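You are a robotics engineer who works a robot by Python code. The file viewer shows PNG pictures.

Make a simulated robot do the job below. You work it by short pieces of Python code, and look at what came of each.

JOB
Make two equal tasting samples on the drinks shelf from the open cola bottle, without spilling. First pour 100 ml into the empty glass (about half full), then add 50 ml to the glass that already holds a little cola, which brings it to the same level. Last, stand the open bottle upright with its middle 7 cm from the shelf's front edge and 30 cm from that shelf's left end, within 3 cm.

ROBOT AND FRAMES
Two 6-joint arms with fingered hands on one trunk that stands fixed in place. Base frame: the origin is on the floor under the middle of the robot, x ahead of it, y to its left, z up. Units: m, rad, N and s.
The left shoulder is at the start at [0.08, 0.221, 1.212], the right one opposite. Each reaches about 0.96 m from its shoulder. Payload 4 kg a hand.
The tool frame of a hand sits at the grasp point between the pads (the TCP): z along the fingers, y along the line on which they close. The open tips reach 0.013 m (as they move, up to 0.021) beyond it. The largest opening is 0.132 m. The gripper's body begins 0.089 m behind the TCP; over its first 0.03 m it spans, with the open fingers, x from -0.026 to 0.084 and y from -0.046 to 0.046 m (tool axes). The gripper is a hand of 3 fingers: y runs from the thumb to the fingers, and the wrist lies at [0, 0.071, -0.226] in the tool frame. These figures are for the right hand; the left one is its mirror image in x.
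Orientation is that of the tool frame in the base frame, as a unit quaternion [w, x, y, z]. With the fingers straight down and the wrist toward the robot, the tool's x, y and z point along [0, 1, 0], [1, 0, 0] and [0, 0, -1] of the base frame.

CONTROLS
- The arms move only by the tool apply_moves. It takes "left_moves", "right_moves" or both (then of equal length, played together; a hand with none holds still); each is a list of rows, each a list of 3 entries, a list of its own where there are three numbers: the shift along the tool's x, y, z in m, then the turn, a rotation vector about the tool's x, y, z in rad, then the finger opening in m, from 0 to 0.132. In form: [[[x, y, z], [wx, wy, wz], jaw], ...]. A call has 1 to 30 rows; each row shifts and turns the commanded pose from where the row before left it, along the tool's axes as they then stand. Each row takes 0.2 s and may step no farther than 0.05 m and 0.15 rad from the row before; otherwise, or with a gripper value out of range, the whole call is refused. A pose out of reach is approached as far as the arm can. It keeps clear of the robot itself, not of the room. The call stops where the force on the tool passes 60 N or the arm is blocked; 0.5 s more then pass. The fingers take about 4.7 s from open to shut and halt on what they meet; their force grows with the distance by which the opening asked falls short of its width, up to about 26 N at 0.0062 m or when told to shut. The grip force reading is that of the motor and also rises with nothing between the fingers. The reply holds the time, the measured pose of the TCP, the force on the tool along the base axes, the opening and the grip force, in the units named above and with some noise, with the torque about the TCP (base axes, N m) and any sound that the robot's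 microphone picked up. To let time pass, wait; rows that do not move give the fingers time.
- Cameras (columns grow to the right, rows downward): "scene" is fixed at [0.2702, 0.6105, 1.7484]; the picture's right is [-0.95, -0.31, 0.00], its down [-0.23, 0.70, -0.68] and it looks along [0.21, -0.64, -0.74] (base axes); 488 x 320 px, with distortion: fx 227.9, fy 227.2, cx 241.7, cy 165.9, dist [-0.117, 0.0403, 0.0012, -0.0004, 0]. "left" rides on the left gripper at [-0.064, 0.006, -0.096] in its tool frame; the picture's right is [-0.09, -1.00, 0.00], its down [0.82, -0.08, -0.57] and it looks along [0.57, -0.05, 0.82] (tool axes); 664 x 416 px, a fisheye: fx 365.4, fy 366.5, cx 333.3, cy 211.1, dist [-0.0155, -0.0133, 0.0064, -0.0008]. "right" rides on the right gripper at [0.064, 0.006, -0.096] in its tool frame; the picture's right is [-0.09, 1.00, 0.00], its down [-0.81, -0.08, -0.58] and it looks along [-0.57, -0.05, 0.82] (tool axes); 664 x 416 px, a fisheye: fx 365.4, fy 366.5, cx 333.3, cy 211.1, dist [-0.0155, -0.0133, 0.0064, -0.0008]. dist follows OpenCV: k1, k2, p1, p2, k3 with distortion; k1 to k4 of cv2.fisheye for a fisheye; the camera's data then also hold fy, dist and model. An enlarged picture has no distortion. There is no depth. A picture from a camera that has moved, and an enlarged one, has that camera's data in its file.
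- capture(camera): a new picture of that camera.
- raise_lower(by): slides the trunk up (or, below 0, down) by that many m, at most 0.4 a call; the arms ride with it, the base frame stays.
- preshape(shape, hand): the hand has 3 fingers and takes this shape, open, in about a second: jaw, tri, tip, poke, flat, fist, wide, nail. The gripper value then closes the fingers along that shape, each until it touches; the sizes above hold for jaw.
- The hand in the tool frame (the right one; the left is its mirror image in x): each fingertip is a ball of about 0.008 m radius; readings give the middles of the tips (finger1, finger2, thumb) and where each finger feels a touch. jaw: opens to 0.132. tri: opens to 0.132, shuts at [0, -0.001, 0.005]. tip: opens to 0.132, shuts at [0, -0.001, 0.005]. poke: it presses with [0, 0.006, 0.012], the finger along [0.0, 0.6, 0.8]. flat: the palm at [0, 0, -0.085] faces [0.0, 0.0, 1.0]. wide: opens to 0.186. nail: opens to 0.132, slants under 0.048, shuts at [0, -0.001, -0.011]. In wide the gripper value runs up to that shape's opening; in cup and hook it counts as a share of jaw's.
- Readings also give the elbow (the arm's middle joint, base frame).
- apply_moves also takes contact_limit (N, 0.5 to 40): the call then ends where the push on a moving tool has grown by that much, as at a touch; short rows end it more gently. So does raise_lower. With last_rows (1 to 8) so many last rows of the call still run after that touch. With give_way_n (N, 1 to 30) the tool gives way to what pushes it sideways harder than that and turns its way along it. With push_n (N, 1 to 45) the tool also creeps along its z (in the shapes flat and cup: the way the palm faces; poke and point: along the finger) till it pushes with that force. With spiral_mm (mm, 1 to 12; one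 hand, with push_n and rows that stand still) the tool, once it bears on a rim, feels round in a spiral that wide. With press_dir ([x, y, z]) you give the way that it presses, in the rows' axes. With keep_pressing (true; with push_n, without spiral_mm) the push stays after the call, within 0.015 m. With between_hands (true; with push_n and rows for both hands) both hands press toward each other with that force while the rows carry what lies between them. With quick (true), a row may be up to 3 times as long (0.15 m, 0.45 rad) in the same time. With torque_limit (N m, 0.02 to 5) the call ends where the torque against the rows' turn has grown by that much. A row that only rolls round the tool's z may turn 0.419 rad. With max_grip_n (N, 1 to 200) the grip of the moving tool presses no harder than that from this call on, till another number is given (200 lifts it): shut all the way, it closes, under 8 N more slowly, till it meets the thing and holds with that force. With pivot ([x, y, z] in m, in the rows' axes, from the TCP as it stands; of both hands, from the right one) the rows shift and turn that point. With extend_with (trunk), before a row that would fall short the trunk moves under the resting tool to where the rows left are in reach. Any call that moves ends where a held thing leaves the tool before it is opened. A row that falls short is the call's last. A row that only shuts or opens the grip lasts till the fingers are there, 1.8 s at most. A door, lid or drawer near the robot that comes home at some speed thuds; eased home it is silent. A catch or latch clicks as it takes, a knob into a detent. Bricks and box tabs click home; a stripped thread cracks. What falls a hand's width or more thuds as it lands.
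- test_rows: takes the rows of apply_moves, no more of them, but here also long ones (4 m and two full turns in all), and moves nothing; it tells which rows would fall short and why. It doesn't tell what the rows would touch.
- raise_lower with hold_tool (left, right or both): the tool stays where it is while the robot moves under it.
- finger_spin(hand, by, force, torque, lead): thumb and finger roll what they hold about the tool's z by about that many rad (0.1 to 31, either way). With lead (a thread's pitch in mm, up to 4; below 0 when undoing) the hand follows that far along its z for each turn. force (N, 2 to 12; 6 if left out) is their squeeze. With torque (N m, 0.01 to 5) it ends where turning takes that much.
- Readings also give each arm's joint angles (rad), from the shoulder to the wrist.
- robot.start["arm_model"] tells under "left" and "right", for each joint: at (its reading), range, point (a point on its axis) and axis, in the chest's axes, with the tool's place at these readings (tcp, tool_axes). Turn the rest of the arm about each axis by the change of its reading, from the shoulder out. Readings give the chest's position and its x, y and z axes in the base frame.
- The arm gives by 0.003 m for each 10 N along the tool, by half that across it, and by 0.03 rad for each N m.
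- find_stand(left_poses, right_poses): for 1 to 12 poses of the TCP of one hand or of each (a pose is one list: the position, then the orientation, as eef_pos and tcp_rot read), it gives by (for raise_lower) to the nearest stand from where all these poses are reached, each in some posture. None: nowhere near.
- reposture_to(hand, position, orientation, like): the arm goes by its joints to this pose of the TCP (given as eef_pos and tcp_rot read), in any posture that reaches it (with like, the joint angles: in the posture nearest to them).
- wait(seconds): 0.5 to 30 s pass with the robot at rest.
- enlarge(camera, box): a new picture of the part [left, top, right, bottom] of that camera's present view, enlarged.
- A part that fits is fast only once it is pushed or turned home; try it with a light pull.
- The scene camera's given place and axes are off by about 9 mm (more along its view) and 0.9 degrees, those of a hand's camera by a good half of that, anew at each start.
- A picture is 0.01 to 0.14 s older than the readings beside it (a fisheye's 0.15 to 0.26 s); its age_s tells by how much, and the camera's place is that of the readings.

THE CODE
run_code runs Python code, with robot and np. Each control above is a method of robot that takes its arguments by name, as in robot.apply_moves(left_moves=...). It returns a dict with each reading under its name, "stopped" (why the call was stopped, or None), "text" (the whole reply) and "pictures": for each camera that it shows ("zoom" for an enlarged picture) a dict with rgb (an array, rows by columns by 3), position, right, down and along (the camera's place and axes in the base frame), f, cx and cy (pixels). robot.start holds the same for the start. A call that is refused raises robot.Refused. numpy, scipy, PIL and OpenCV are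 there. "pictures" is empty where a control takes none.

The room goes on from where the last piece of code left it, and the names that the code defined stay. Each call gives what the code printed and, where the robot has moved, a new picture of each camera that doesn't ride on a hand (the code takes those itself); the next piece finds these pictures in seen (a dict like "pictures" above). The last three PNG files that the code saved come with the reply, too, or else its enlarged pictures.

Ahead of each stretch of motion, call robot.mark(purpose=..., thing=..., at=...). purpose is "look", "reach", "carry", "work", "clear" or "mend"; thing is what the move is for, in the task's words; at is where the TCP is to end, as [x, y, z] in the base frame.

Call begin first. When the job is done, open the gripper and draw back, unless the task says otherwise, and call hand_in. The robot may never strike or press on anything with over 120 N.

Request:
begin()

```text
The code runs in /workdir/runs/start0.
time: 0.0
left_eef_pos: [0.6892, 0.4423, 0.6371]
left_tcp_rot: [0.103, 0.685, 0.686, 0.223]
left_force: [-0.7, -0.3, 0.1]
left_torque: [0.02, -0.04, 0.02]
left_opening: 0.1319
left_grip_force: 0.1
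left_shape: jaw
left_fingertips: [[-0.0126, 0.0745, 0.0047], [0.0124, 0.0735, 0.0054], [0.0002, -0.0755, 0.0036]]
left_joint angles: [0.311, 0.656, 0.0, 0.826, -0.215, -1.655, -0.251]
left_elbow: [0.3286, 0.3, 0.9356]
right_eef_pos: [0.2379, -0.2417, 1.2675]
right_tcp_rot: [0.0, 0.707, 0.707, 0.0]
right_force: [0.0, 0.7, -0.2]
right_torque: [0.0, -0.04, 0.0]
right_opening: 0.132
right_grip_force: 0.0
right_shape: jaw
right_fingertips: [[0.0111, 0.0733, 0.0046], [-0.0122, 0.0741, 0.0051], [-0.0001, -0.0748, 0.0043]]
right_joint angles: [0.096, 1.398, 0.0, 2.307, 0.065, 1.885, -0.054]
right_elbow: [0.4555, -0.2553, 1.1839]
trunk travel left (down, up): [-0.464, 0.376]
chest position: [0.0032, -0.0001, 1.2119]
chest axes: [[1.0, -0.0002, -0.0032], [0.0002, 1.0, -0.0004], [0.0032, 0.0004, 1.0]]
at 0 s; pictures: scene
```

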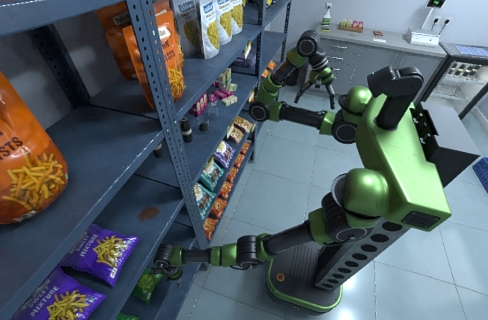

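```python
import json
from PIL import Image
print(robot.start.keys())
print(robot.start['arm_model'])
print({k:v for k,v in robot.start['pictures']['scene'].items() if k!='rgb'})
def sv(p,n): Image.fromarray(p['rgb']).save(n)
r=robot.enlarge(camera='scene',box=[140,70,260,170]); z0=r['pictures']['zoom']; sv(z0,'z0.png'); print(r['text'])
print({k:v for k,v in z0.items() if k!='rgb'}, z0['rgb'].shape)
r=robot.capture(camera='left'); print(r['text']); l0=r['pictures']['left']; sv(l0,'l0.png')
r=robot.capture(camera='right'); r0=r['pictures']['right']; sv(r0,'r0.png')
```

```text
dict_keys(['stopped', 'text', 'time', 'left_eef_pos', 'left_tcp_rot', 'left_force', 'left_torque', 'left_opening', 'left_grip_force', 'left_shape', 'left_fingertips', 'left_joint angles', 'left_elbow', 'right_eef_pos', 'right_tcp_rot', 'right_force', 'right_torque', 'right_opening', 'right_grip_force', 'right_shape', 'right_fingertips', 'right_joint angles', 'right_elbow', 'trunk travel left (down, up)', 'chest position', 'chest axes', 'pictures', 'arm_model'])
{'left': {'at': [0.31032, 0.65607, 0.0, 0.82606, -0.2152, -1.65422, -0.25133], 'range': [[-1.8675, 1.8675], [-1.15192, 2.16421], [0.0, 0.0], [0.03491, 2.56563], [-2.86234, 2.86234], [-2.00713, 2.00713], [-3.00197, 3.00197]], 'point': [[0.0758, 0.2203, 0.1041], [0.0761, 0.2204, 0.0005], [0.1417, 0.2414, -0.0885], [0.3234, 0.2995, -0.2727], [0.4242, 0.3318, -0.3198], [0.6448, 0.4025, -0.3397], [0.6292, 0.4131, -0.4071]], 'axis': [[-0.0032, -0.0004, 1.0], [0.3054, -0.9522, 0.0006], [0.0, 0.0, 0.0], [0.3054, -0.9522, 0.0006], [-0.9488, -0.3042, 0.0854], [0.281, -0.936, -0.2122], [0.223, -0.1514, 0.963]], 'slides': [False, False, False, False, False, False, False], 'tcp': [0.6847, 0.4424, -0.5693], 'tool_axes': [[-0.04, 0.9856, 0.1642], [0.8895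, -0.0397, 0.4553], [0.4552, 0.1643, -0.8751]]}, 'right': {'at': [0.09652, 1.39714, 0.0, 2.30645, 0.06458, 1.88548, -0.05393], 'range': [[-1.8675, 1.8675], [-1.15192, 2.16421], [0.0, 0.0], [0.03491, 2.56563], [-2.86234, 2.86234], [-2.00713, 2.00713], [-3.00197, 3.00197]], 'point': [[0.0758, -0.2213, 0.1039], [0.0761, -0.2213, 0.0003], [0.1864, -0.232, -0.0188], [0.4503, -0.2575, -0.0259], [0.4239, -0.255, 0.0868], [0.2999, -0.2432, 0.2832], [0.2552, -0.2431, 0.2294]], 'axis': [[0.0032, 0.0004, -1.0], [-0.0963, -0.9953, -0.0007], [0.0, 0.0, 0.0], [-0.0963, -0.9953, -0.0007], [-0.5332, 0.051, 0.8445], [-0.0419, -0.9985, 0.0339], [-0.6385, 0.0007, -0.7696]], 'slides': [False, False, False, False, False, False, False], 'tcp': [0.2304, -0.243, 0.0572], 'tool_axes': [[0.0004, 1.0, 0.0006], [1.0, -0.0004, 0.0056], [0.0056, 0.0006, -1.0]]}}
{'position': array([0.2702, 0.6105, 1.7484]), 'right': array([-0.9498, -0.3127,  0.    ]), 'down': array([-0.2299,  0.6984, -0.6778]), 'along': array([ 0.212 , -0.6438, -0.7353]), 'f': 227.9, 'cx': 241.7, 'cy': 165.9, 'fy': 227.2, 'dist': array([-0.117 ,  0.0403,  0.0012, -0.0004,  0.    ]), 'model': 'radial', 'age_s': 0.114}
3.07 times; it has an f, cx and cy of its own
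{'position': array([0.2702, 0.6105, 1.7484]), 'right': array([-0.9498, -0.3127,  0.    ]), 'down': array([-0.2299,  0.6984, -0.6778]), 'along': array([ 0.212 , -0.6438, -0.7353]), 'f': 698.9, 'cx': 377.9, 'cy': 308.4, 'age_s': 0.114} (321, 488, 3)
taken
at 0 s; pictures: z0.png, l0.png, r0.png
```

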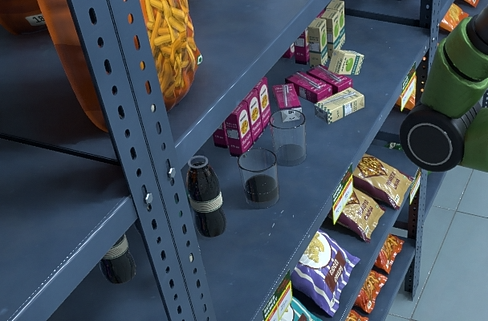

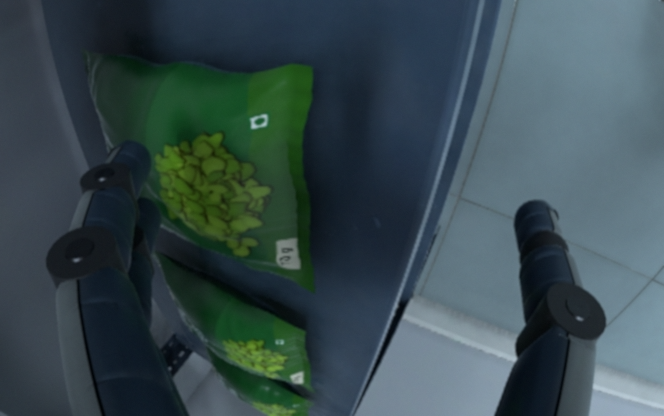

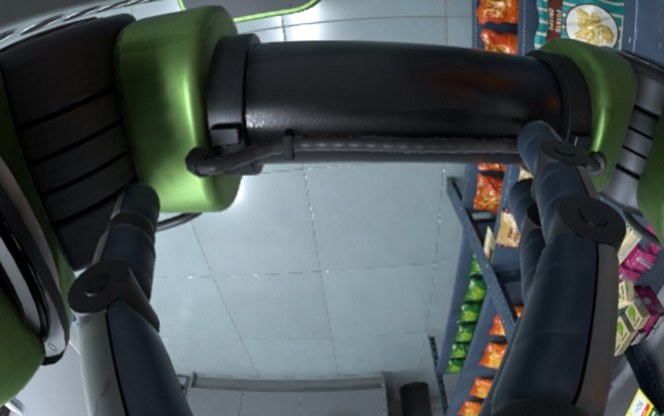

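```python
def enl(cam,box,n,scale=2):
    p=robot.enlarge(camera=cam,box=box)['pictures']['zoom']
    im=Image.fromarray(p['rgb']); im=im.resize((im.width*scale,im.height*scale),Image.LANCZOS); im.save(n)
    print(n,{k:v for k,v in p.items() if k in('f','cx','cy')},p['rgb'].shape)
    return p
z1=enl('scene',[165,95,245,148],'z1.png')
z2=enl('scene',[0,0,488,320],'z2.png',3)
z3=enl('scene',[120,110,270,260],'z3.png')
```

```text
z1.png {'f': 1330.4, 'cx': 463.4, 'cy': 425.6} (321, 488, 3)
z2.png {'f': 208.6, 'cx': 241.2, 'cy': 166.8} (321, 488, 3)
z3.png {'f': 465.1, 'cx': 344.6, 'cy': 119.1} (321, 488, 3)
at 0 s; pictures: z1.png, z2.png, z3.png
```

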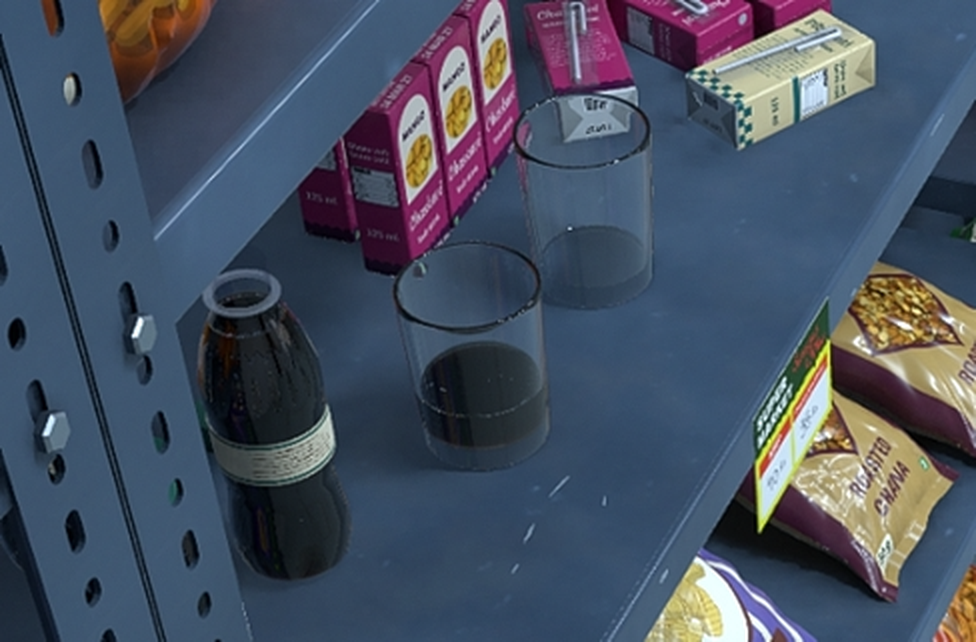

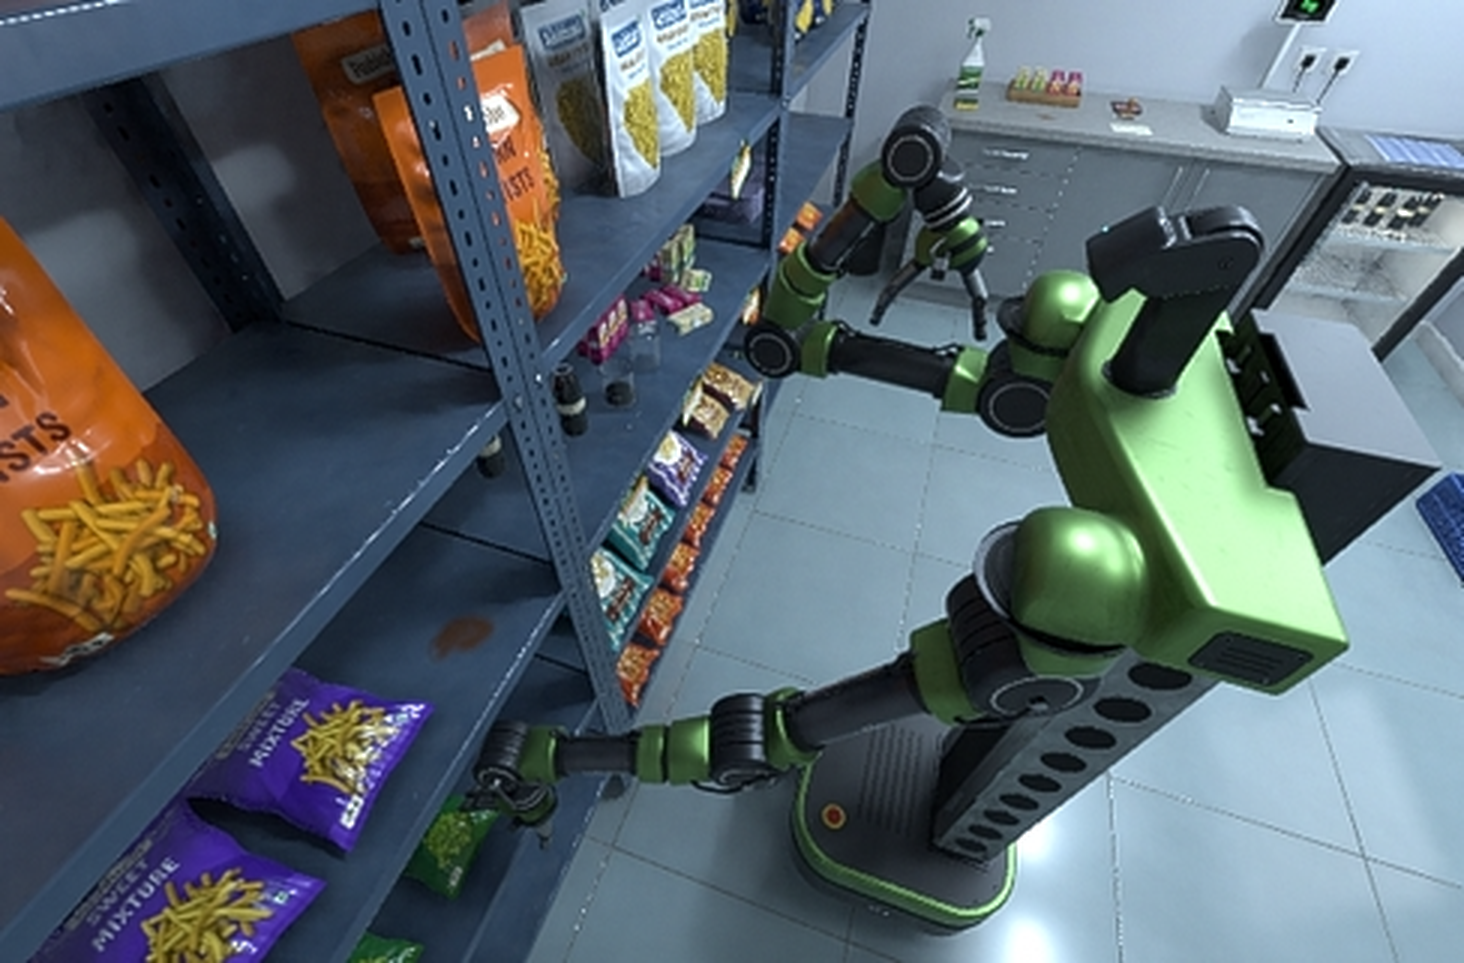

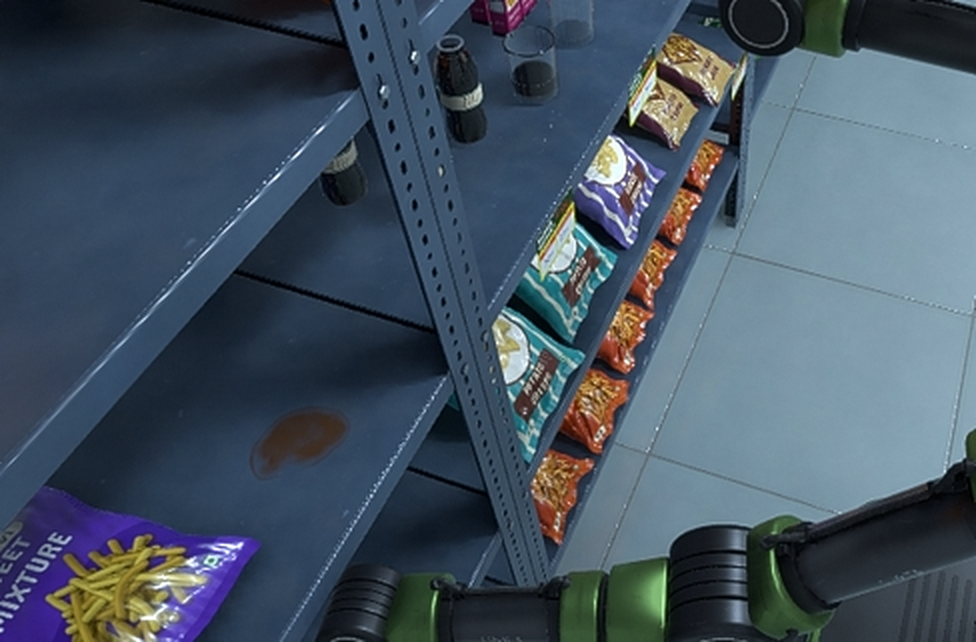

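```python
import cv2
from scipy.spatial.transform import Rotation as Rot
np.set_printoptions(precision=4,suppress=True,linewidth=150)
def ray(p,u,v):
    K=np.array([[p['f'],0,p['cx']],[0,p.get('fy',p['f']),p['cy']],[0,0,1.]])
    pt=np.array([[[u,v]]],float)
    if p.get('model')=='radial': x,y=cv2.undistortPoints(pt,K,np.array(p['dist']))[0,0]
    elif p.get('model') is not None: x,y=cv2.fisheye.undistortPoints(pt,K,np.array(p['dist']))[0,0]
    else: x,y=(u-p['cx'])/p['f'],(v-p['cy'])/p['f']
    d=x*np.array(p['right'])+y*np.array(p['down'])+np.array(p['along'])
    return np.array(p['position']),d/np.linalg.norm(d)
def proj(p,P):
    P=np.atleast_2d(P)-np.array(p['position'])
    c=np.stack([P@np.array(p['right']),P@np.array(p['down']),P@np.array(p['along'])],1)
    K=np.array([[p['f'],0,p['cx']],[0,p.get('fy',p['f']),p['cy']],[0,0,1.]])
    if p.get('model')=='radial': return cv2.projectPoints(c,np.zeros(3),np.zeros(3),K,np.array(p['dist']))[0][:,0]
    if p.get('model') is not None: return cv2.fisheye.projectPoints(c[:,None].copy(),np.zeros(3),np.zeros(3),K,np.array(p['dist']))[0][:,0]
    return np.stack([c[:,0]/c[:,2]*p['f']+p['cx'],c[:,1]/c[:,2]*p['f']+p['cy']],1)
def S(u,v,s): return ((u+.5)/s-.5,(v+.5)/s-.5)
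def onz(p,u,v,z,s=1):
    o,d=ray(p,*S(u,v,s)); return o+d*(z-o[2])/d[2]
print(onz(z2,615,790,0,3),onz(z2,750,490,0,3), onz(z3,733,224,0,2))
for z in (0.8,0.85,0.9,0.95,1.0):
    print(z,onz(z3,447,376,z,2),onz(z3,490,310,z,2),onz(z3,690,8,z,2),onz(z1,290,545,z,2),onz(z1,487,425,z,2),onz(z1,595,268,z,2))
print(proj(z2,[[0.6892, 0.4423, 0.6371],[0.2379, -0.2417, 1.2675]])*3)
z4=enl('scene',[170,220,250,273],'z4.png')
z5=enl('scene',[135,150,215,203],'z5.png')
z6=enl('scene',[205,55,285,108],'z6.png')
```

```text
[0.7246 0.1651 0.    ] [ 0.6998 -1.0079  0.    ] [ 0.6838 -1.0047  0.    ]
0.8 [0.7537 0.0892 0.8   ] [ 0.75   -0.0197  0.8   ] [ 0.7195 -0.7558  0.8   ] [ 0.9427 -0.3267  0.8   ] [ 0.8848 -0.4551  0.8   ] [ 0.8863 -0.6149  0.8   ]
0.85 [0.7282 0.1167 0.85  ] [0.7247 0.0135 0.85  ] [ 0.6958 -0.6837  0.85  ] [ 0.9072 -0.2773  0.85  ] [ 0.8524 -0.3989  0.85  ] [ 0.8538 -0.5503  0.85  ]
0.9 [0.7027 0.1442 0.9   ] [0.6994 0.0467 0.9   ] [ 0.6721 -0.6117  0.9   ] [ 0.8718 -0.2279  0.9   ] [ 0.82   -0.3428  0.9   ] [ 0.8213 -0.4857  0.9   ]
0.95 [0.6772 0.1717 0.95  ] [0.6741 0.08   0.95  ] [ 0.6484 -0.5397  0.95  ] [ 0.8363 -0.1785  0.95  ] [ 0.7876 -0.2866  0.95  ] [ 0.7888 -0.4211  0.95  ]
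1.0 [0.6518 0.1992 1.    ] [0.6488 0.1132 1.    ] [ 0.6248 -0.4677  1.    ] [ 0.8009 -0.1291  1.    ] [ 0.7552 -0.2304  1.    ] [ 0.7563 -0.3565  1.    ]
[[510.5049 833.2374]
 [931.2867 317.4298]]
z4.png {'f': 1293.8, 'cx': 430.4, 'cy': -310.2} (321, 488, 3)
z5.png {'f': 1339.4, 'cx': 644.6, 'cy': 96.7} (321, 488, 3)
z6.png {'f': 1295.9, 'cx': 224.4, 'cy': 654.0} (321, 488, 3)
at 0 s; pictures: z4.png, z5.png, z6.png
```

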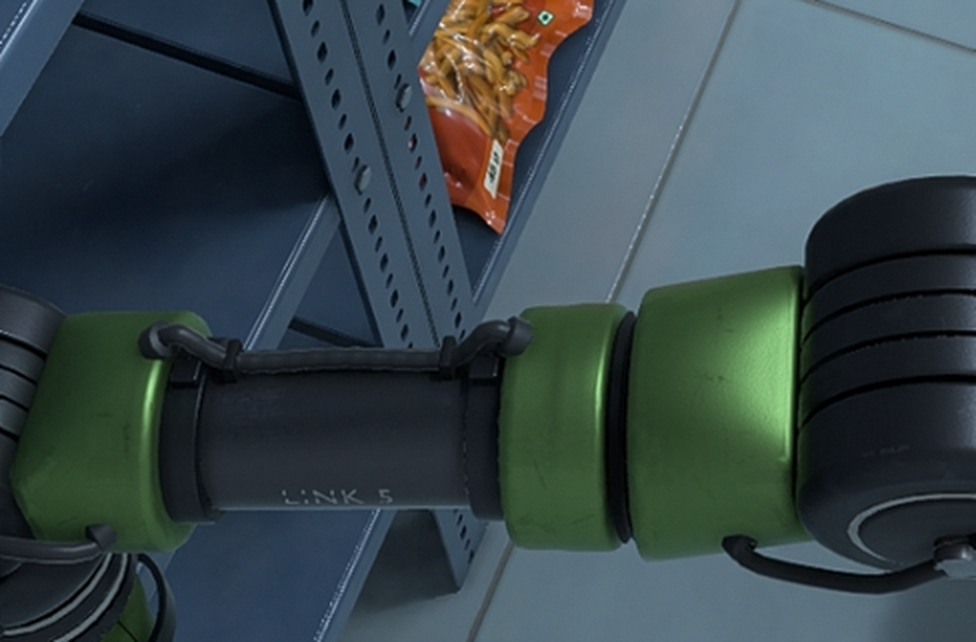

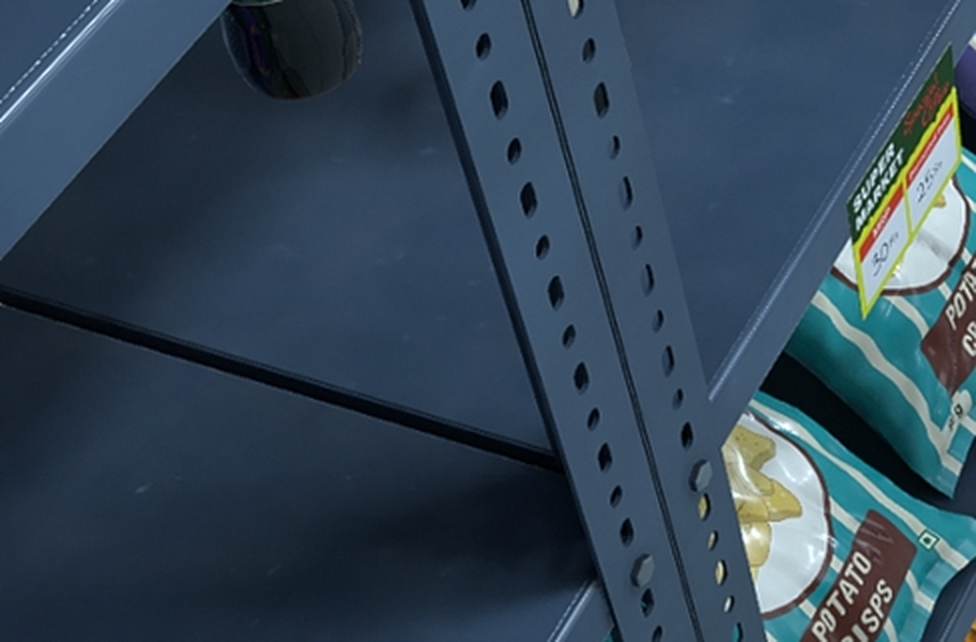

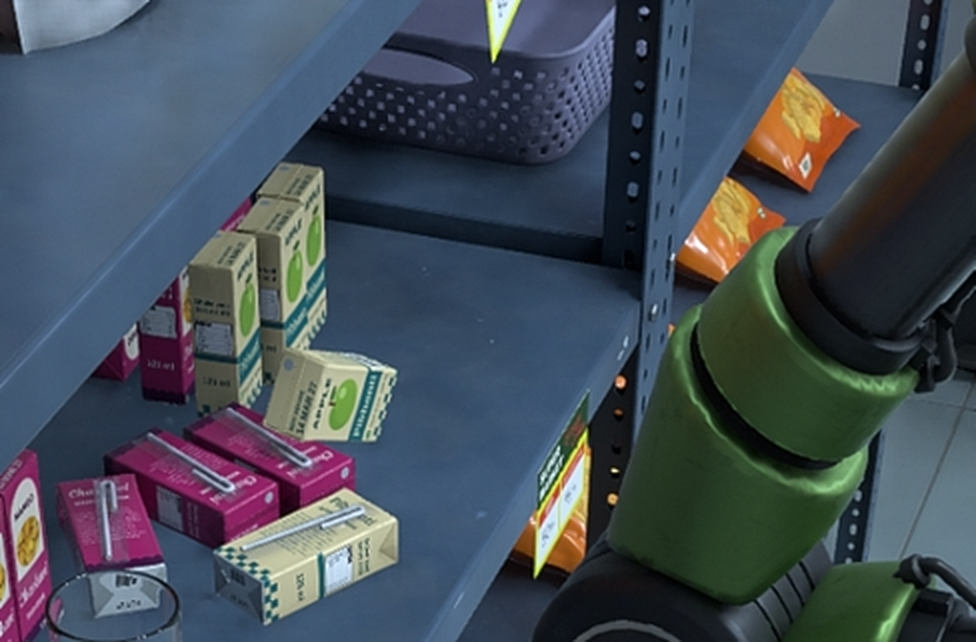

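```python
from scipy.optimize import least_squares
AM=robot.start['arm_model']['right']
CH=np.array(robot.start['chest position']); CA=np.array(robot.start['chest axes']).T
def fk(q,full=False):
    R=np.eye(3); t=np.zeros(3); pts=[]
    for i in range(7):
        a=np.array(AM['axis'][i]); p=np.array(AM['point'][i])
        pts.append(CH+CA@(R@p+t))
        if np.linalg.norm(a)<.5: continue
        Ri=Rot.from_rotvec(a/np.linalg.norm(a)*(q[i]-AM['at'][i])).as_matrix()
        t=t+R@(p-Ri@p); R=R@Ri
    P=CH+CA@(R@np.array(AM['tcp'])+t); RR=CA@R@np.array(AM['tool_axes']).T
    return (P,RR,np.array(pts)) if full else (P,RR)
IDX=[0,1,3,4,5,6]
LO=np.array(AM['range'])[IDX,0]; HI=np.array(AM['range'])[IDX,1]
def q7(x): q=np.zeros(7); q[IDX]=x; return q
def ik(P,R,q0):
    def f(x):
        p,r=fk(q7(x)); return np.r_[p-P,0.3*Rot.from_matrix(r@R.T).as_rotvec()]
    s=least_squares(f,np.clip(np.array(q0)[IDX],LO+1e-4,HI-1e-4),bounds=(LO,HI))
    return q7(s.x),np.linalg.norm(s.fun)
def allik(P,R,n=40):
    out=[]; rng=np.random.default_rng(0)
    for k in range(n):
        q,e=ik(P,R,q7(rng.uniform(LO,HI)))
        if e<1e-3 and not any(np.abs(q-o).max()<.02 for o in out): out.append(q)
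    return out
def Q2R(q): return Rot.from_quat([q[1],q[2],q[3],q[0]]).as_matrix()
def R2Q(R): x,y,z,w=Rot.from_matrix(R).as_quat(); return [float(w),float(x),float(y),float(z)]
def Rz(d): return Rot.from_euler('z',d,degrees=True).as_matrix()
def Ry(d): return Rot.from_euler('y',d,degrees=True).as_matrix()
def Rx(d): return Rot.from_euler('x',d,degrees=True).as_matrix()
R0=np.array([[0,0,1.],[0,-1,0],[1,0,0]])
def Rh(yaw,pitch=0): return Rz(yaw)@Ry(pitch)@R0
qs=np.array(robot.start['right_joint angles']); print(fk(qs))
for yaw in (-30,-15,0,15):
  for P in ([0.62,-0.26,1.05],[0.89,-0.26,0.95]):
    print(yaw,P); [print('   ',q) for q in allik(np.array(P),Rh(yaw,5),15)]
# upper shelf edge
def onx(p,u,v,x,s=1):
    o,d=ray(p,*S(u,v,s)); return o+d*(x-o[0])/d[0]
print(onz(z4,459,591,0,2),onz(z4,481,535,0,2))
for x in (0.70,0.72):
  print(onx(z1,155,240,x,2),onx(z1,178,320,x,2),onx(z5,708,400,x,2),onx(z5,722,446,x,2))
```

```text
(array([ 0.2335, -0.2431,  1.2685]), array([[-0.0003,  1.    ,  0.0033],
       [ 1.    ,  0.0003, -0.0001],
       [-0.0001,  0.0033, -1.    ]]))
-30 [0.62, -0.26, 1.05]
    [-0.0405  0.0469  0.      2.3684  0.171  -0.919   1.5136]
-30 [0.89, -0.26, 0.95]
    [-0.0217  0.5901  0.      1.2315  0.4614 -0.3528  1.1802]
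    [-0.0218  0.59    0.      1.2313 -2.6796  0.3527 -1.9621]
-15 [0.62, -0.26, 1.05]
    [ 0.1582  0.0427  0.      2.3735  0.7026 -1.0498  1.183 ]
    [ 0.1581  0.0424  0.      2.3734 -2.4388  1.0497 -1.959 ]
-15 [0.89, -0.26, 0.95]
    [ 0.0844  0.5795  0.      1.2494  1.0506 -0.6114  0.6283]
    [ 0.0843  0.5793  0.      1.2495 -2.0907  0.6115 -2.5136]
0 [0.62, -0.26, 1.05]
    [ 0.333   0.1014  0.      2.3     1.113  -1.271   0.9757]
    [ 0.333   0.1011  0.      2.2999 -2.0285  1.2709 -2.1663]
0 [0.89, -0.26, 0.95]
    [ 0.1844  0.6385  0.      1.1479  1.3165 -0.9231  0.3816]
    [ 0.1843  0.6383  0.      1.1482 -1.825   0.9232 -2.7601]
15 [0.62, -0.26, 1.05]
    [ 0.4497  0.2034  0.      2.1612  1.4102 -1.5075  0.8606]
    [ 0.4497  0.2031  0.      2.1613 -1.7313  1.5076 -2.2813]
15 [0.89, -0.26, 0.95]
    [ 0.2634  0.7764  0.      0.9007  1.4623 -1.2357  0.1927]
    [ 0.2634  0.776   0.      0.9013 -1.6793  1.2358 -2.9488]
[0.689  0.1647 0.    ] [0.6897 0.1285 0.    ]
[0.7    0.0431 1.2876] [0.7    0.0417 1.2577] [0.7    0.0502 0.9035] [0.7    0.0488 0.8715]
[0.72   0.0167 1.2662] [0.72   0.0153 1.2349] [0.72   0.0241 0.8642] [0.72   0.0227 0.8307]
at 0 s; pictures: none, as the robot has not moved
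```

```python
for nm,q in (('A',[0.0844,0.5795,0,1.2494,1.05,-0.61,0.63]),('B',[0.0844,0.5795,0,1.2494,-2.09,0.61,-2.51])):
  for head,psi in ((-25,0),(-25,15),(-10,0)):
    print(nm,head,psi); qq=np.array(q)
    for th in range(0,121,20):
        R=Rz(head)@Rx(-th)@Rh(psi)
        qq,e=ik(np.array([0.775,-0.54,1.02]),R,qq); print('  ',th,qq,round(e,4))
Pv=np.array([0.56,-0.24,1.08]); Rv=Rh(-8,3)
for qe in allik(Pv,Rv,15):
    print('end',qe)
    for s in np.linspace(0,1,11):
        P,R,pts=fk(qs+(qe-qs)*s,True); print('   ',P,R[:,2],pts[3],pts[5])
```

```text
A -25 0
   0 [ 0.557   0.5197  0.      1.5012  1.1843 -0.9084  0.5847] 0.0
   20 [ 0.5491  0.5424  0.      1.5381  0.9132 -1.0498  0.5121] 0.0
   40 [ 0.5266  0.5632  0.      1.5699  0.6522 -1.1729  0.4006] 0.0
   60 [ 0.4919  0.5793  0.      1.593   0.391  -1.2653  0.2581] 0.0
   80 [ 0.4491  0.5884  0.      1.6047  0.1259 -1.3158  0.0942] 0.0
   100 [ 0.4036  0.5889  0.      1.6037 -0.1415 -1.3175 -0.0775] 0.0
   120 [ 0.361   0.581   0.      1.59   -0.407  -1.2703 -0.2417] 0.0
A -25 15
   0 [ 0.6477  0.6143  0.      1.3393  1.4144 -1.2018  0.4122] 0.0
   20 [ 0.6348  0.65    0.      1.4089  1.1015 -1.3375  0.4027] 0.0
   40 [ 0.5971  0.6841  0.      1.4679  0.7964 -1.4706  0.3431] 0.0
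   60 [ 0.5385  0.7113  0.      1.5103  0.4848 -1.5799  0.2349] 0.0
   80 [ 0.4657  0.7269  0.      1.5316  0.1602 -1.6431  0.0882] 0.0
   100 [ 0.3879  0.7278  0.      1.5297 -0.1711 -1.6446 -0.0735] 0.0
   120 [ 0.3154  0.7141  0.      1.5049 -0.4959 -1.5845 -0.2204] 0.0
A -10 0
   0 [ 0.6477  0.6143  0.      1.3393  1.4144 -1.2018  0.4122] 0.0
   20 [ 0.6411  0.6299  0.      1.3855  1.1688 -1.2894  0.2799] 0.0
   40 [ 0.6219  0.637   0.      1.4389  0.9181 -1.3511  0.131 ] 0.0
   60 [ 0.5918  0.6349  0.      1.493   0.6629 -1.3802 -0.034 ] 0.0
   80 [ 0.5537  0.6233  0.      1.5415  0.4065 -1.3682 -0.2107] 0.0
   100 [ 0.5118  0.6026  0.      1.579   0.1541 -1.3084 -0.3893] 0.0
   120 [ 0.4714  0.5746  0.      1.6013 -0.0894 -1.1992 -0.5572] 0.0
B -25 0
   0 [ 0.5569  0.5195  0.      1.5013 -1.9571  0.9084 -2.5572] 0.0
   20 [ 0.5491  0.5422  0.      1.5382 -2.2283  1.0499 -2.6297] 0.0
   40 [ 0.5266  0.563   0.      1.57   -2.4893  1.1729 -2.7411] 0.0
   60 [ 0.4919  0.5791  0.      1.5931 -2.7504  1.2653 -2.8837] 0.0
   80 [ 0.4876  0.5934  0.      1.6146 -2.8623  1.3487 -3.002 ] 0.0481
   100 [ 0.4944  0.6147  0.      1.6602 -2.8623  1.472  -3.002 ] 0.1499
   120 [ 0.4979  0.6409  0.      1.7082 -2.8623  1.6068 -3.002 ] 0.2516
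B -25 15
   0 [ 0.6477  0.614   0.      1.3396 -1.7271  1.2019 -2.7295] 0.0
   20 [ 0.6347  0.6497  0.      1.4092 -2.04    1.3377 -2.739 ] 0.0
   40 [ 0.5971  0.6838  0.      1.4682 -2.3451  1.4707 -2.7986] 0.0
   60 [ 0.5385  0.711   0.      1.5105 -2.6567  1.5801 -2.9068] 0.0
   80 [ 0.4962  0.7287  0.      1.5387 -2.8623  1.6622 -3.002 ] 0.0363
   100 [ 0.5002  0.7456  0.      1.5775 -2.8623  1.7638 -3.002 ] 0.1387
   120 [ 0.5013  0.764   0.      1.6197 -2.8623  1.8713 -3.002 ] 0.2408
B -10 0
   0 [ 0.6477  0.614   0.      1.3396 -1.7271  1.2019 -2.7295] 0.0
   20 [ 0.6411  0.6296  0.      1.3858 -1.9727  1.2895 -2.8618] 0.0
   40 [ 0.6204  0.636   0.      1.4442 -2.2275  1.3528 -3.002 ] 0.0016
   60 [ 0.5481  0.6244  0.      1.572  -2.5624  1.415  -3.002 ] 0.0352
   80 [ 0.4575  0.6084  0.      1.6371 -2.8623  1.4199 -3.002 ] 0.0782
   100 [ 0.4611  0.6125  0.      1.6866 -2.8623  1.4913 -3.002 ] 0.1619
   120 [ 0.4644  0.6208  0.      1.7387 -2.8623  1.5739 -3.002 ] 0.2597
end [ 0.2271 -0.0363  0.      2.5563  0.8696 -1.1827  1.1432]
    [ 0.2335 -0.2431  1.2685] [ 0.0033 -0.0001 -1.    ] [ 0.4534 -0.2575  1.185 ] [ 0.3036 -0.2431  1.4943]
    [ 0.1759 -0.2697  1.281 ] [-0.4101 -0.108  -0.9057] [ 0.4452 -0.2616  1.1315] [ 0.333  -0.2493  1.4565]
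    [ 0.1429 -0.2987  1.3238] [-0.7354 -0.2331 -0.6363] [ 0.4295 -0.2645  1.0797] [ 0.3563 -0.2555  1.4158]
    [ 0.1462 -0.3264  1.3818] [-0.8993 -0.3611 -0.2467] [ 0.4066 -0.266   1.0307] [ 0.3734 -0.2616  1.3731]
    [ 0.1895 -0.3489  1.4358] [-0.8619 -0.4745  0.1789] [ 0.377  -0.266   0.9853] [ 0.3841 -0.2671  1.3293]
    [ 0.2667 -0.3621  1.4667] [-0.6281 -0.5546  0.5459] [ 0.3413 -0.2642  0.9446] [ 0.3886 -0.2719  1.2853]
    [ 0.3633 -0.363   1.4605] [-0.2479 -0.585   0.7722] [ 0.3004 -0.2605  0.9094] [ 0.3869 -0.2758  1.242 ]
    [ 0.4594 -0.3498  1.4111] [ 0.1946 -0.5548  0.8089] [ 0.2551 -0.2549  0.8804] [ 0.3794 -0.2785  1.2003]
    [ 0.5343 -0.3227  1.322 ] [ 0.6017 -0.4621  0.6515] [ 0.2064 -0.2473  0.8582] [ 0.3666 -0.28    1.161 ]
    [ 0.571  -0.2844  1.2056] [ 0.8856 -0.3164  0.3401] [ 0.1553 -0.238   0.8433] [ 0.3489 -0.2801  1.1246]
    [ 0.56 -0.24  1.08] [ 0.9889 -0.139  -0.0523] [ 0.103  -0.2269  0.836 ] [ 0.3271 -0.2787  1.0918]
end [ 0.227  -0.0366  0.      2.5562 -2.2719  1.1826 -1.9988]
    [ 0.2335 -0.2431  1.2685] [ 0.0033 -0.0001 -1.    ] [ 0.4534 -0.2575  1.185 ] [ 0.3036 -0.2431  1.4943]
    [ 0.2328 -0.1839  1.2526] [-0.1349  0.2718 -0.9529] [ 0.4452 -0.2616  1.1315] [ 0.333  -0.2493  1.4565]
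    [ 0.2486 -0.1269  1.2491] [-0.178   0.5355 -0.8256] [ 0.4295 -0.2645  1.0797] [ 0.3563 -0.2555  1.4158]
    [ 0.2832 -0.0796  1.2518] [-0.1127  0.7508 -0.6508] [ 0.4065 -0.266   1.0306] [ 0.3734 -0.2615  1.373 ]
    [ 0.3343 -0.0487  1.2533] [ 0.0512  0.8828 -0.4671] [ 0.3769 -0.266   0.9853] [ 0.3841 -0.2671  1.3292]
    [ 0.3954 -0.0386  1.2472] [ 0.2815  0.9087 -0.3082] [ 0.3413 -0.2642  0.9446] [ 0.3885 -0.2719  1.2853]
    [ 0.4577 -0.0504  1.2298] [ 0.5324  0.8237 -0.1952] [ 0.3003 -0.2605  0.9094] [ 0.3868 -0.2757  1.242 ]
    [ 0.5115 -0.0823  1.2005] [ 0.7557  0.6417 -0.131 ] [ 0.255  -0.2548  0.8804] [ 0.3794 -0.2784  1.2003]
    [ 0.5488 -0.1293  1.1623] [ 0.9138  0.3932 -0.1019] [ 0.2063 -0.2473  0.8582] [ 0.3665 -0.2799  1.1609]
    [ 0.5651 -0.1844  1.1201] [ 0.9894  0.1188 -0.0837] [ 0.1552 -0.2379  0.8433] [ 0.3489 -0.28    1.1245]
    [ 0.56 -0.24  1.08] [ 0.9889 -0.139  -0.0523] [ 0.1028 -0.2269  0.836 ] [ 0.327  -0.2786  1.0918]
at 0 s; pictures: none, as the robot has not moved
```

```python
Pv=np.array([0.58,-0.19,1.05]); Rv=Rh(-10,0)
qe,e=ik(Pv,Rv,[0.2271,-0.0363,0,2.5,0.87,-1.18,1.14]); print(qe,e)
cmdP=np.array(robot.start['right_eef_pos']); cmdR=Q2R(robot.start['right_tcp_rot'])
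def mkrows(poses,P=None,R=None):
    P=cmdP if P is None else P; R=cmdR if R is None else R; rows=[]
    for p,r,j in poses:
        r=Rot.from_matrix(r).as_matrix()
        rows.append([[float(v) for v in R.T@(p-P)],[float(v) for v in Rot.from_matrix(R.T@r).as_rotvec()],float(j)]); P,R=p,r
    return rows
N=30
poses=[(*fk(qs+(qe-qs)*s),0.132-0.03*s) for s in np.linspace(0,1,N+1)[1:]]
rows=mkrows(poses)
print([(round(np.linalg.norm(r[0]),3),round(np.linalg.norm(r[1]),3)) for r in rows])
print(np.array([p[0] for p in poses])[::3])
print(robot.test_rows(right_moves=rows)['text'])
```

```text
[-0.0036 -0.1074  0.      2.4633  0.6809 -0.9099  1.1095] 6.154905545561334e-10
[(np.float64(0.024), np.float64(0.139)), (np.float64(0.018), np.float64(0.142)), (np.float64(0.018), np.float64(0.143)), (np.float64(0.018), np.float64(0.143)), (np.float64(0.018), np.float64(0.143)), (np.float64(0.018), np.float64(0.144)), (np.float64(0.018), np.float64(0.144)), (np.float64(0.019), np.float64(0.144)), (np.float64(0.02), np.float64(0.145)), (np.float64(0.021), np.float64(0.145)), (np.float64(0.023), np.float64(0.145)), (np.float64(0.024), np.float64(0.146)), (np.float64(0.026), np.float64(0.146)), (np.float64(0.027), np.float64(0.147)), (np.float64(0.029), np.float64(0.147)), (np.float64(0.03), np.float64(0.147)), (np.float64(0.032), np.float64(0.148)), (np.float64(0.034), np.float64(0.148)), (np.float64(0.035), np.float64(0.148)), (np.float64(0.037), np.float64(0.149)), (np.float64(0.038), np.float64(0.149)), (np.float64(0.039), np.float64(0.149)), (np.float64(0.041), np.float64(0.149)), (np.float64(0.042), np.float64(0.149)), (np.float64(0.043), np.float64(0.149)), (np.float64(0.044), np.float64(0.15)), (np.float64(0.045), np.float64(0.15)), (np.float64(0.046), np.float64(0.149)), (np.float64(0.047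), np.float64(0.149)), (np.float64(0.047), np.float64(0.149))]
[[ 0.2152 -0.2493  1.2681]
 [ 0.1711 -0.271   1.288 ]
 [ 0.1539 -0.295   1.3315]
 [ 0.1724 -0.3169  1.3836]
 [ 0.2273 -0.332   1.4267]
 [ 0.311  -0.3358  1.4441]
 [ 0.4083 -0.3256  1.4238]
 [ 0.4998 -0.3009  1.3618]
 [ 0.5659 -0.2642  1.2623]
 [ 0.5908 -0.2201  1.138 ]]
right hand would fall short: row 1, 2, 3, 4, 5, 6, 7, 8, 9, 10, 11, 12, 13, 14, 15, 16, 17, 18, 19 (row 1: the arm would meet the robot's body; short by 0.024 m and 0.14 rad; another posture of the arm reaches the last pose; with extend_with the robot looks for a place from which the rows are in reach)
right fingertips at the last pose, as now bent (base frame): [[0.571, -0.265, 1.063], [0.571, -0.265, 1.039], [0.596, -0.118, 1.051]]
at 0 s; pictures: scene
```

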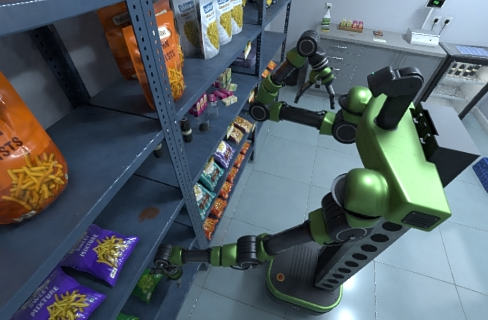

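```python
def jpath(b4,lead5,lag6,n=400):
    s=np.linspace(0,1,n); Q=qs[None]+(qe-qs)[None]*s[:,None]
    Q[:,3]-=b4*s*(1-s)**2*6.75
    Q[:,4]+=lead5*s*(1-s)**2*6.75
    Q[:,5]+=lag6*s*(1-s)**2*6.75
    return Q
def resample(PR,dp=0.046,dr=0.145,N=None):
    c=[0]
    for (p0,r0_),(p1,r1_) in zip(PR[:-1],PR[1:]):
        c.append(c[-1]+max(np.linalg.norm(p1-p0)/dp,np.linalg.norm(Rot.from_matrix(r0_.T@r1_).as_rotvec())/dr))
    c=np.array(c); N=N or int(np.ceil(c[-1]))
    return [PR[int(np.argmin(abs(c-t)))] for t in np.linspace(0,c[-1],N+1)[1:]],c[-1]
off=cmdP-fk(qs)[0]
for prm in ((0.3,0,0),(0.45,0,0),(0.3,0.3,0),(0.3,0,0.3),(0.45,0.3,0.2),(0.6,0,0)):
    Q=jpath(*prm); F=[fk(q,True) for q in Q]
    PR=[(f[0]+off*(1-i/399),f[1]) for i,f in enumerate(F)]
    ps,c=resample(PR,N=30)
    print(prm,round(c,1),'max x tcp',max(f[0][0] for f in F).round(3),'wrist',max(f[2][5,0] for f in F).round(3),'zmax',max(f[0][2] for f in F).round(3))
    print('  ',robot.test_rows(right_moves=mkrows([(p,r,0.132-0.001*(i+1)) for i,(p,r) in enumerate(ps)]))['text'][:260])
```

```text
(0.3, 0, 0) 30.6 max x tcp 0.594 wrist 0.5 zmax 1.444
   right hand would fall short: row 1, 2, 3, 4, 5, 6, 7 (row 1: the arm would meet the robot's body; short by 0.015 m and 0.157 rad; another posture of the arm reaches the last pose; with extend_with the robot looks for a place from which the rows are in reach)
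r
(0.45, 0, 0) 30.7 max x tcp 0.597 wrist 0.546 zmax 1.443
   right hand would fall short: row 1, 2, 3, 4, 5 (row 1: the arm would meet the robot's body; short by 0.014 m and 0.14 rad; another posture of the arm reaches the last pose; with extend_with the robot looks for a place from which the rows are in reach)
right fi
(0.3, 0.3, 0) 29.6 max x tcp 0.594 wrist 0.5 zmax 1.434
   right hand would fall short: row 1, 2, 3 (row 1: the arm would meet the robot's body; short by 0.017 m and 0.14 rad; another posture of the arm reaches the last pose; with extend_with the robot looks for a place from which the rows are in reach)
right fingerti
(0.3, 0, 0.3) 30.2 max x tcp 0.593 wrist 0.5 zmax 1.406
   every row is in reach
right fingertips at the last pose, as now bent (base frame): [[0.572, -0.265, 1.063], [0.572, -0.265, 1.039], [0.597, -0.118, 1.051]]
(0.45, 0.3, 0.2) 29.6 max x tcp 0.596 wrist 0.546 zmax 1.394
   every row is in reach
right fingertips at the last pose, as now bent (base frame): [[0.572, -0.264, 1.063], [0.572, -0.264, 1.039], [0.597, -0.117, 1.051]]
(0.6, 0, 0) 30.9 max x tcp 0.603 wrist 0.589 zmax 1.441
   right hand would fall short: row 1, 2 (row 1: the arm would meet the robot's body; short by 0.015 m and 0.122 rad; another posture of the arm reaches the last pose; with extend_with the robot looks for a place from which the rows are in reach)
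right fingertips
at 0 s; pictures: scene
```

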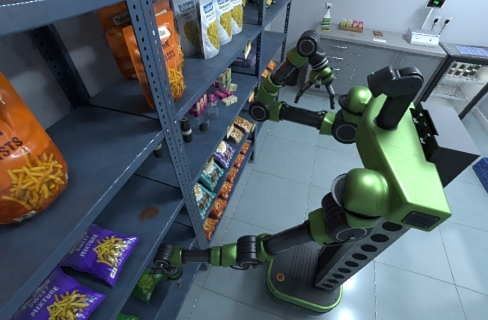

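```python
print(onz(l0,410,297,0.08),onz(l0,410,297,0.0))
print(onz(r0,448,178,0.0),onz(r0,432,338,0.0))
zr=enl('right',[420,150,664,416],'zr.png',2)
zr2=enl('right',[440,0,664,140],'zr2.png',2)
```

```text
[0.6717 1.2708 0.08  ] [0.6741 1.3853 0.    ]
[ 0.6772 -1.0037 -0.    ] [ 0.7087 -2.2191  0.    ]
zr.png {'f': 472.4, 'cx': -115.6, 'cy': 149.6} (664, 664, 3)
zr2.png {'f': 484.1, 'cx': -147.9, 'cy': 639.2} (664, 664, 3)
at 0 s; pictures: zr.png, zr2.png
```

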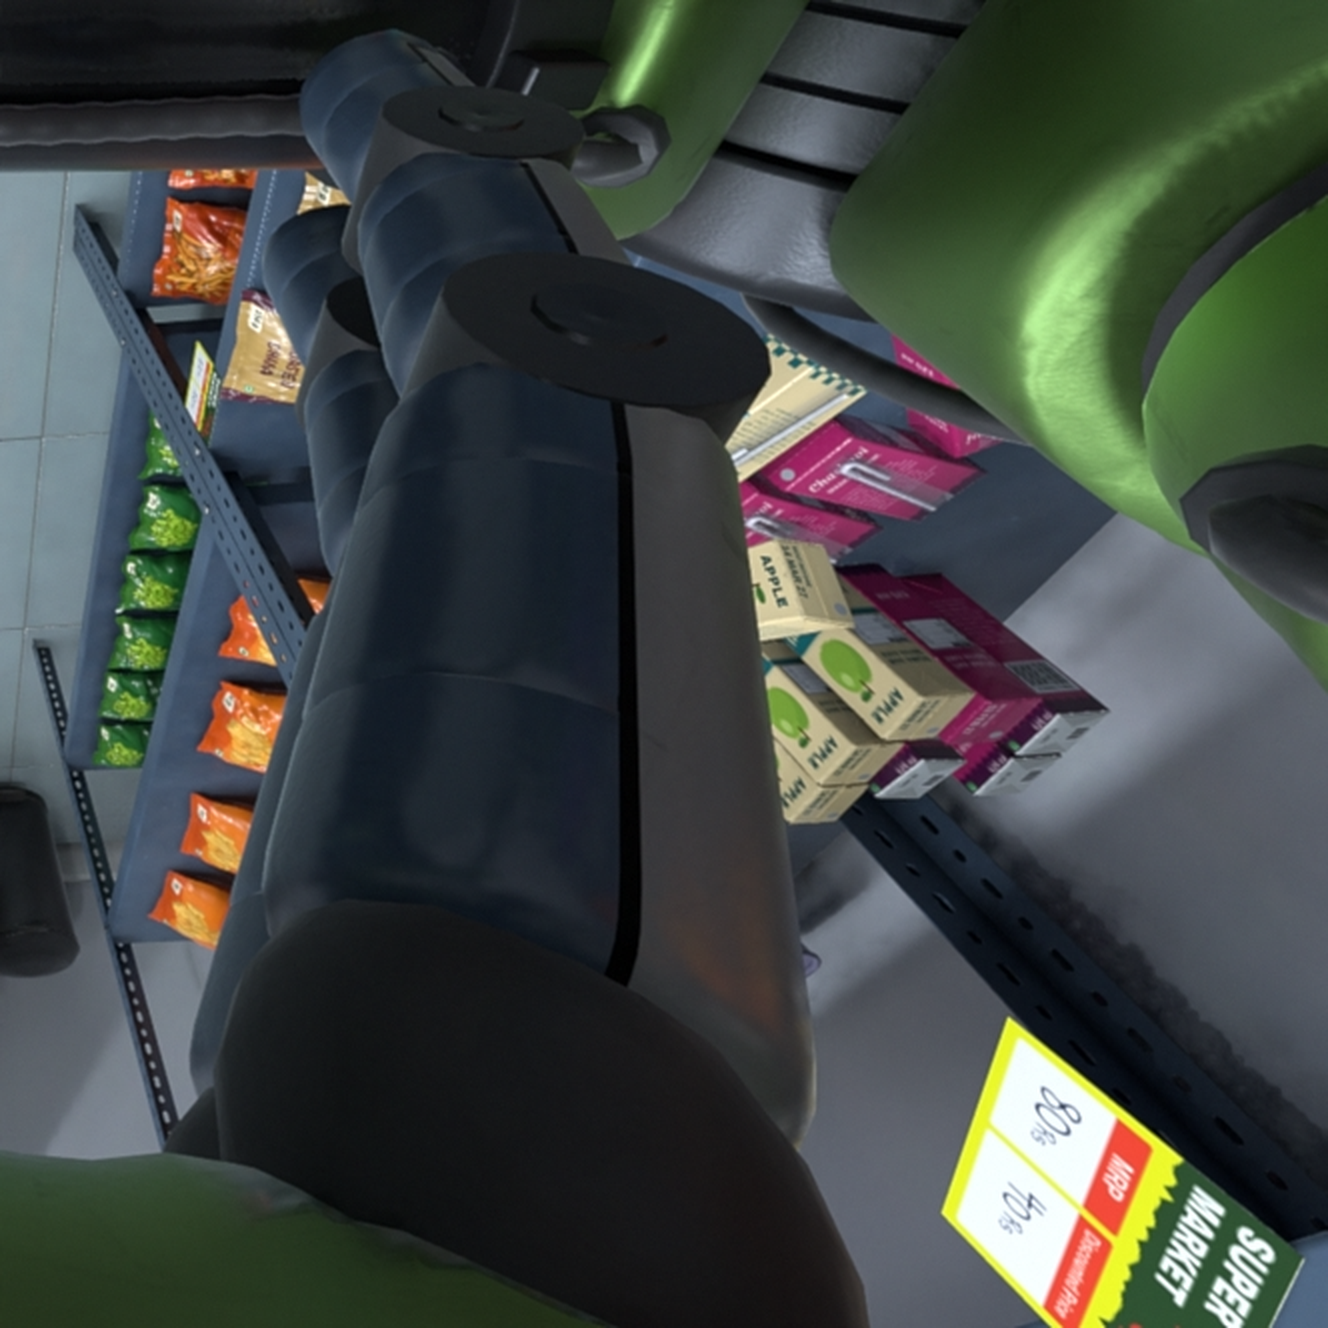

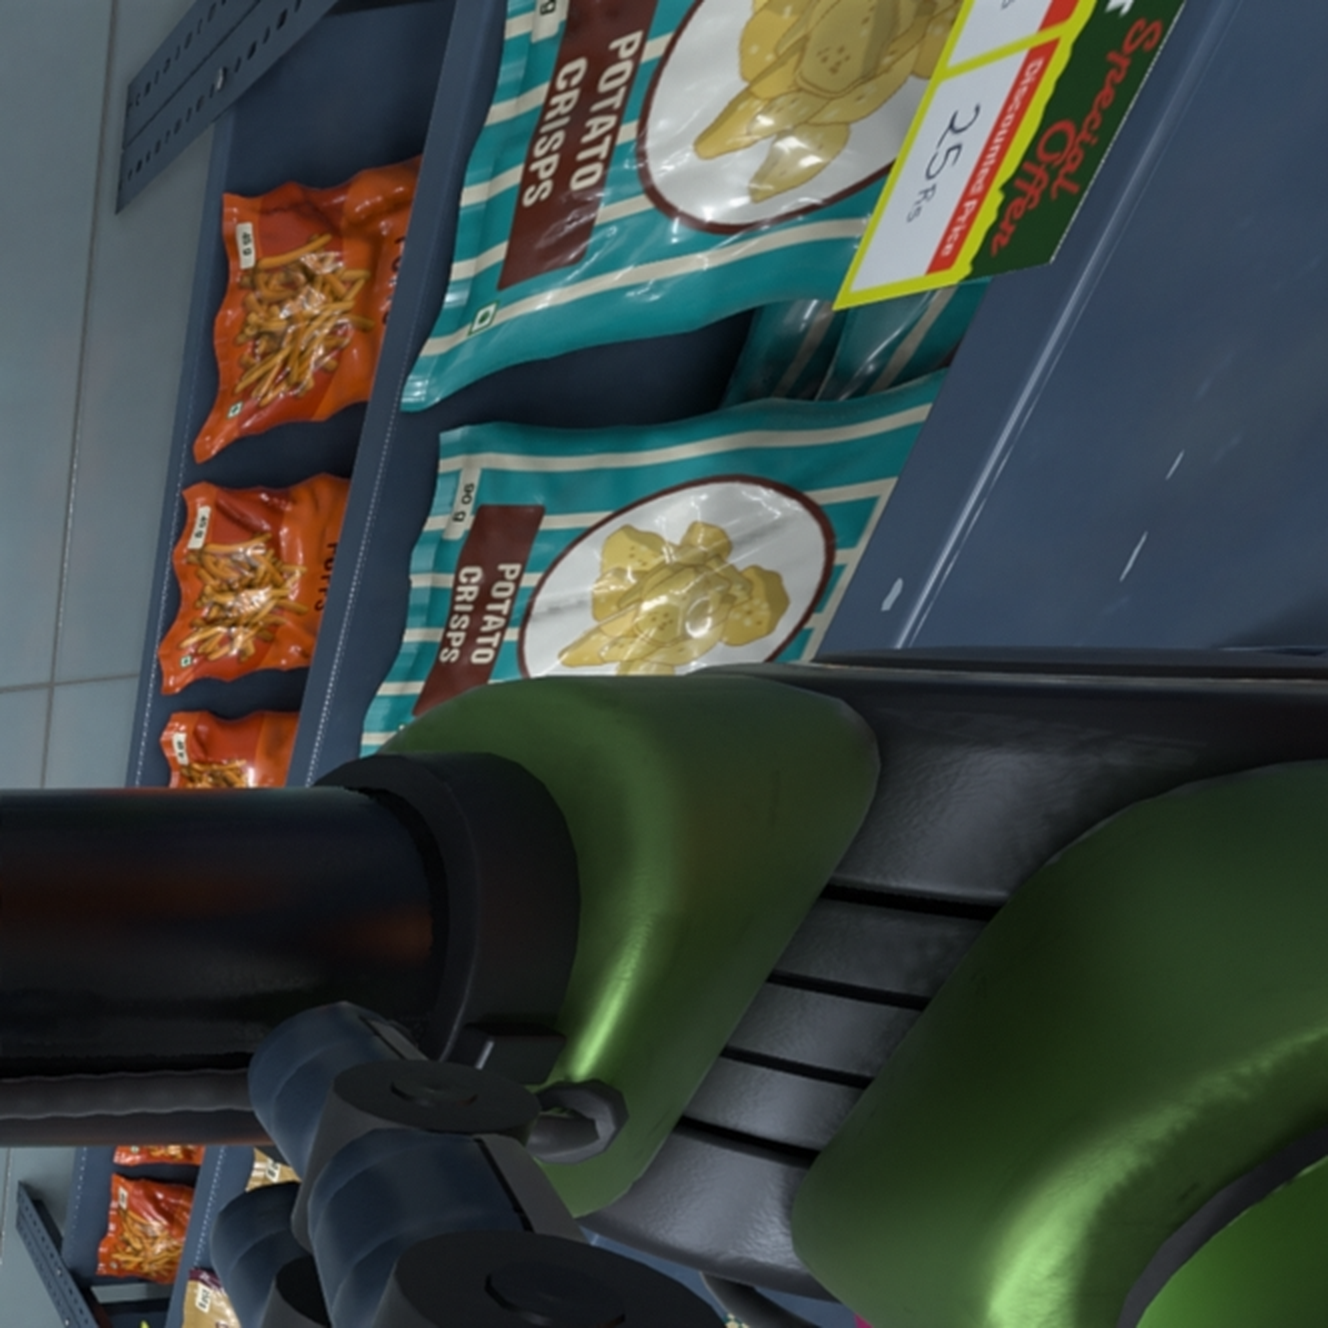

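```python
def tri(*obs):
    A=np.zeros((3,3)); b=np.zeros(3); L=[]
    for p,u,v,s in obs:
        o,d=ray(p,*S(u,v,s)); M=np.eye(3)-np.outer(d,d); A+=M; b+=M@o; L.append((o,M))
    X=np.linalg.solve(A,b); return X,np.array([np.linalg.norm(M@(X-o)) for o,M in L])
print('scr1',tri((zr2,1133,556,2),(z1,559,487,2)))
print('scr2',tri((zr2,1175,464,2),(z1,530,532,2)))
print('tag top',tri((zr2,1050,263,2),(z5,951,43,2)))
print('tag bot',tri((zr2,835,308,2),(z5,961,153,2)))
print('foot',onz(zr2,116,213,0,2),onz(zr2,121,150,0,2),onz(zr2,127,88,0,2),onz(zr,78,205,0,2))
```

```text
scr1 (array([ 0.7108, -0.2145,  0.9775]), array([0.0092, 0.0092]))
scr2 (array([ 0.7156, -0.1912,  0.9694]), array([0.0089, 0.0089]))
tag top (array([ 0.6682, -0.1347,  0.9382]), array([0.003, 0.003]))
tag bot (array([ 0.6682, -0.1328,  0.8693]), array([0.0046, 0.0046]))
foot [0.668  0.0861 0.    ] [0.6666 0.1274 0.    ] [0.6662 0.166  0.    ] [ 0.677  -0.9922  0.    ]
at 0 s; pictures: none, as the robot has not moved
```

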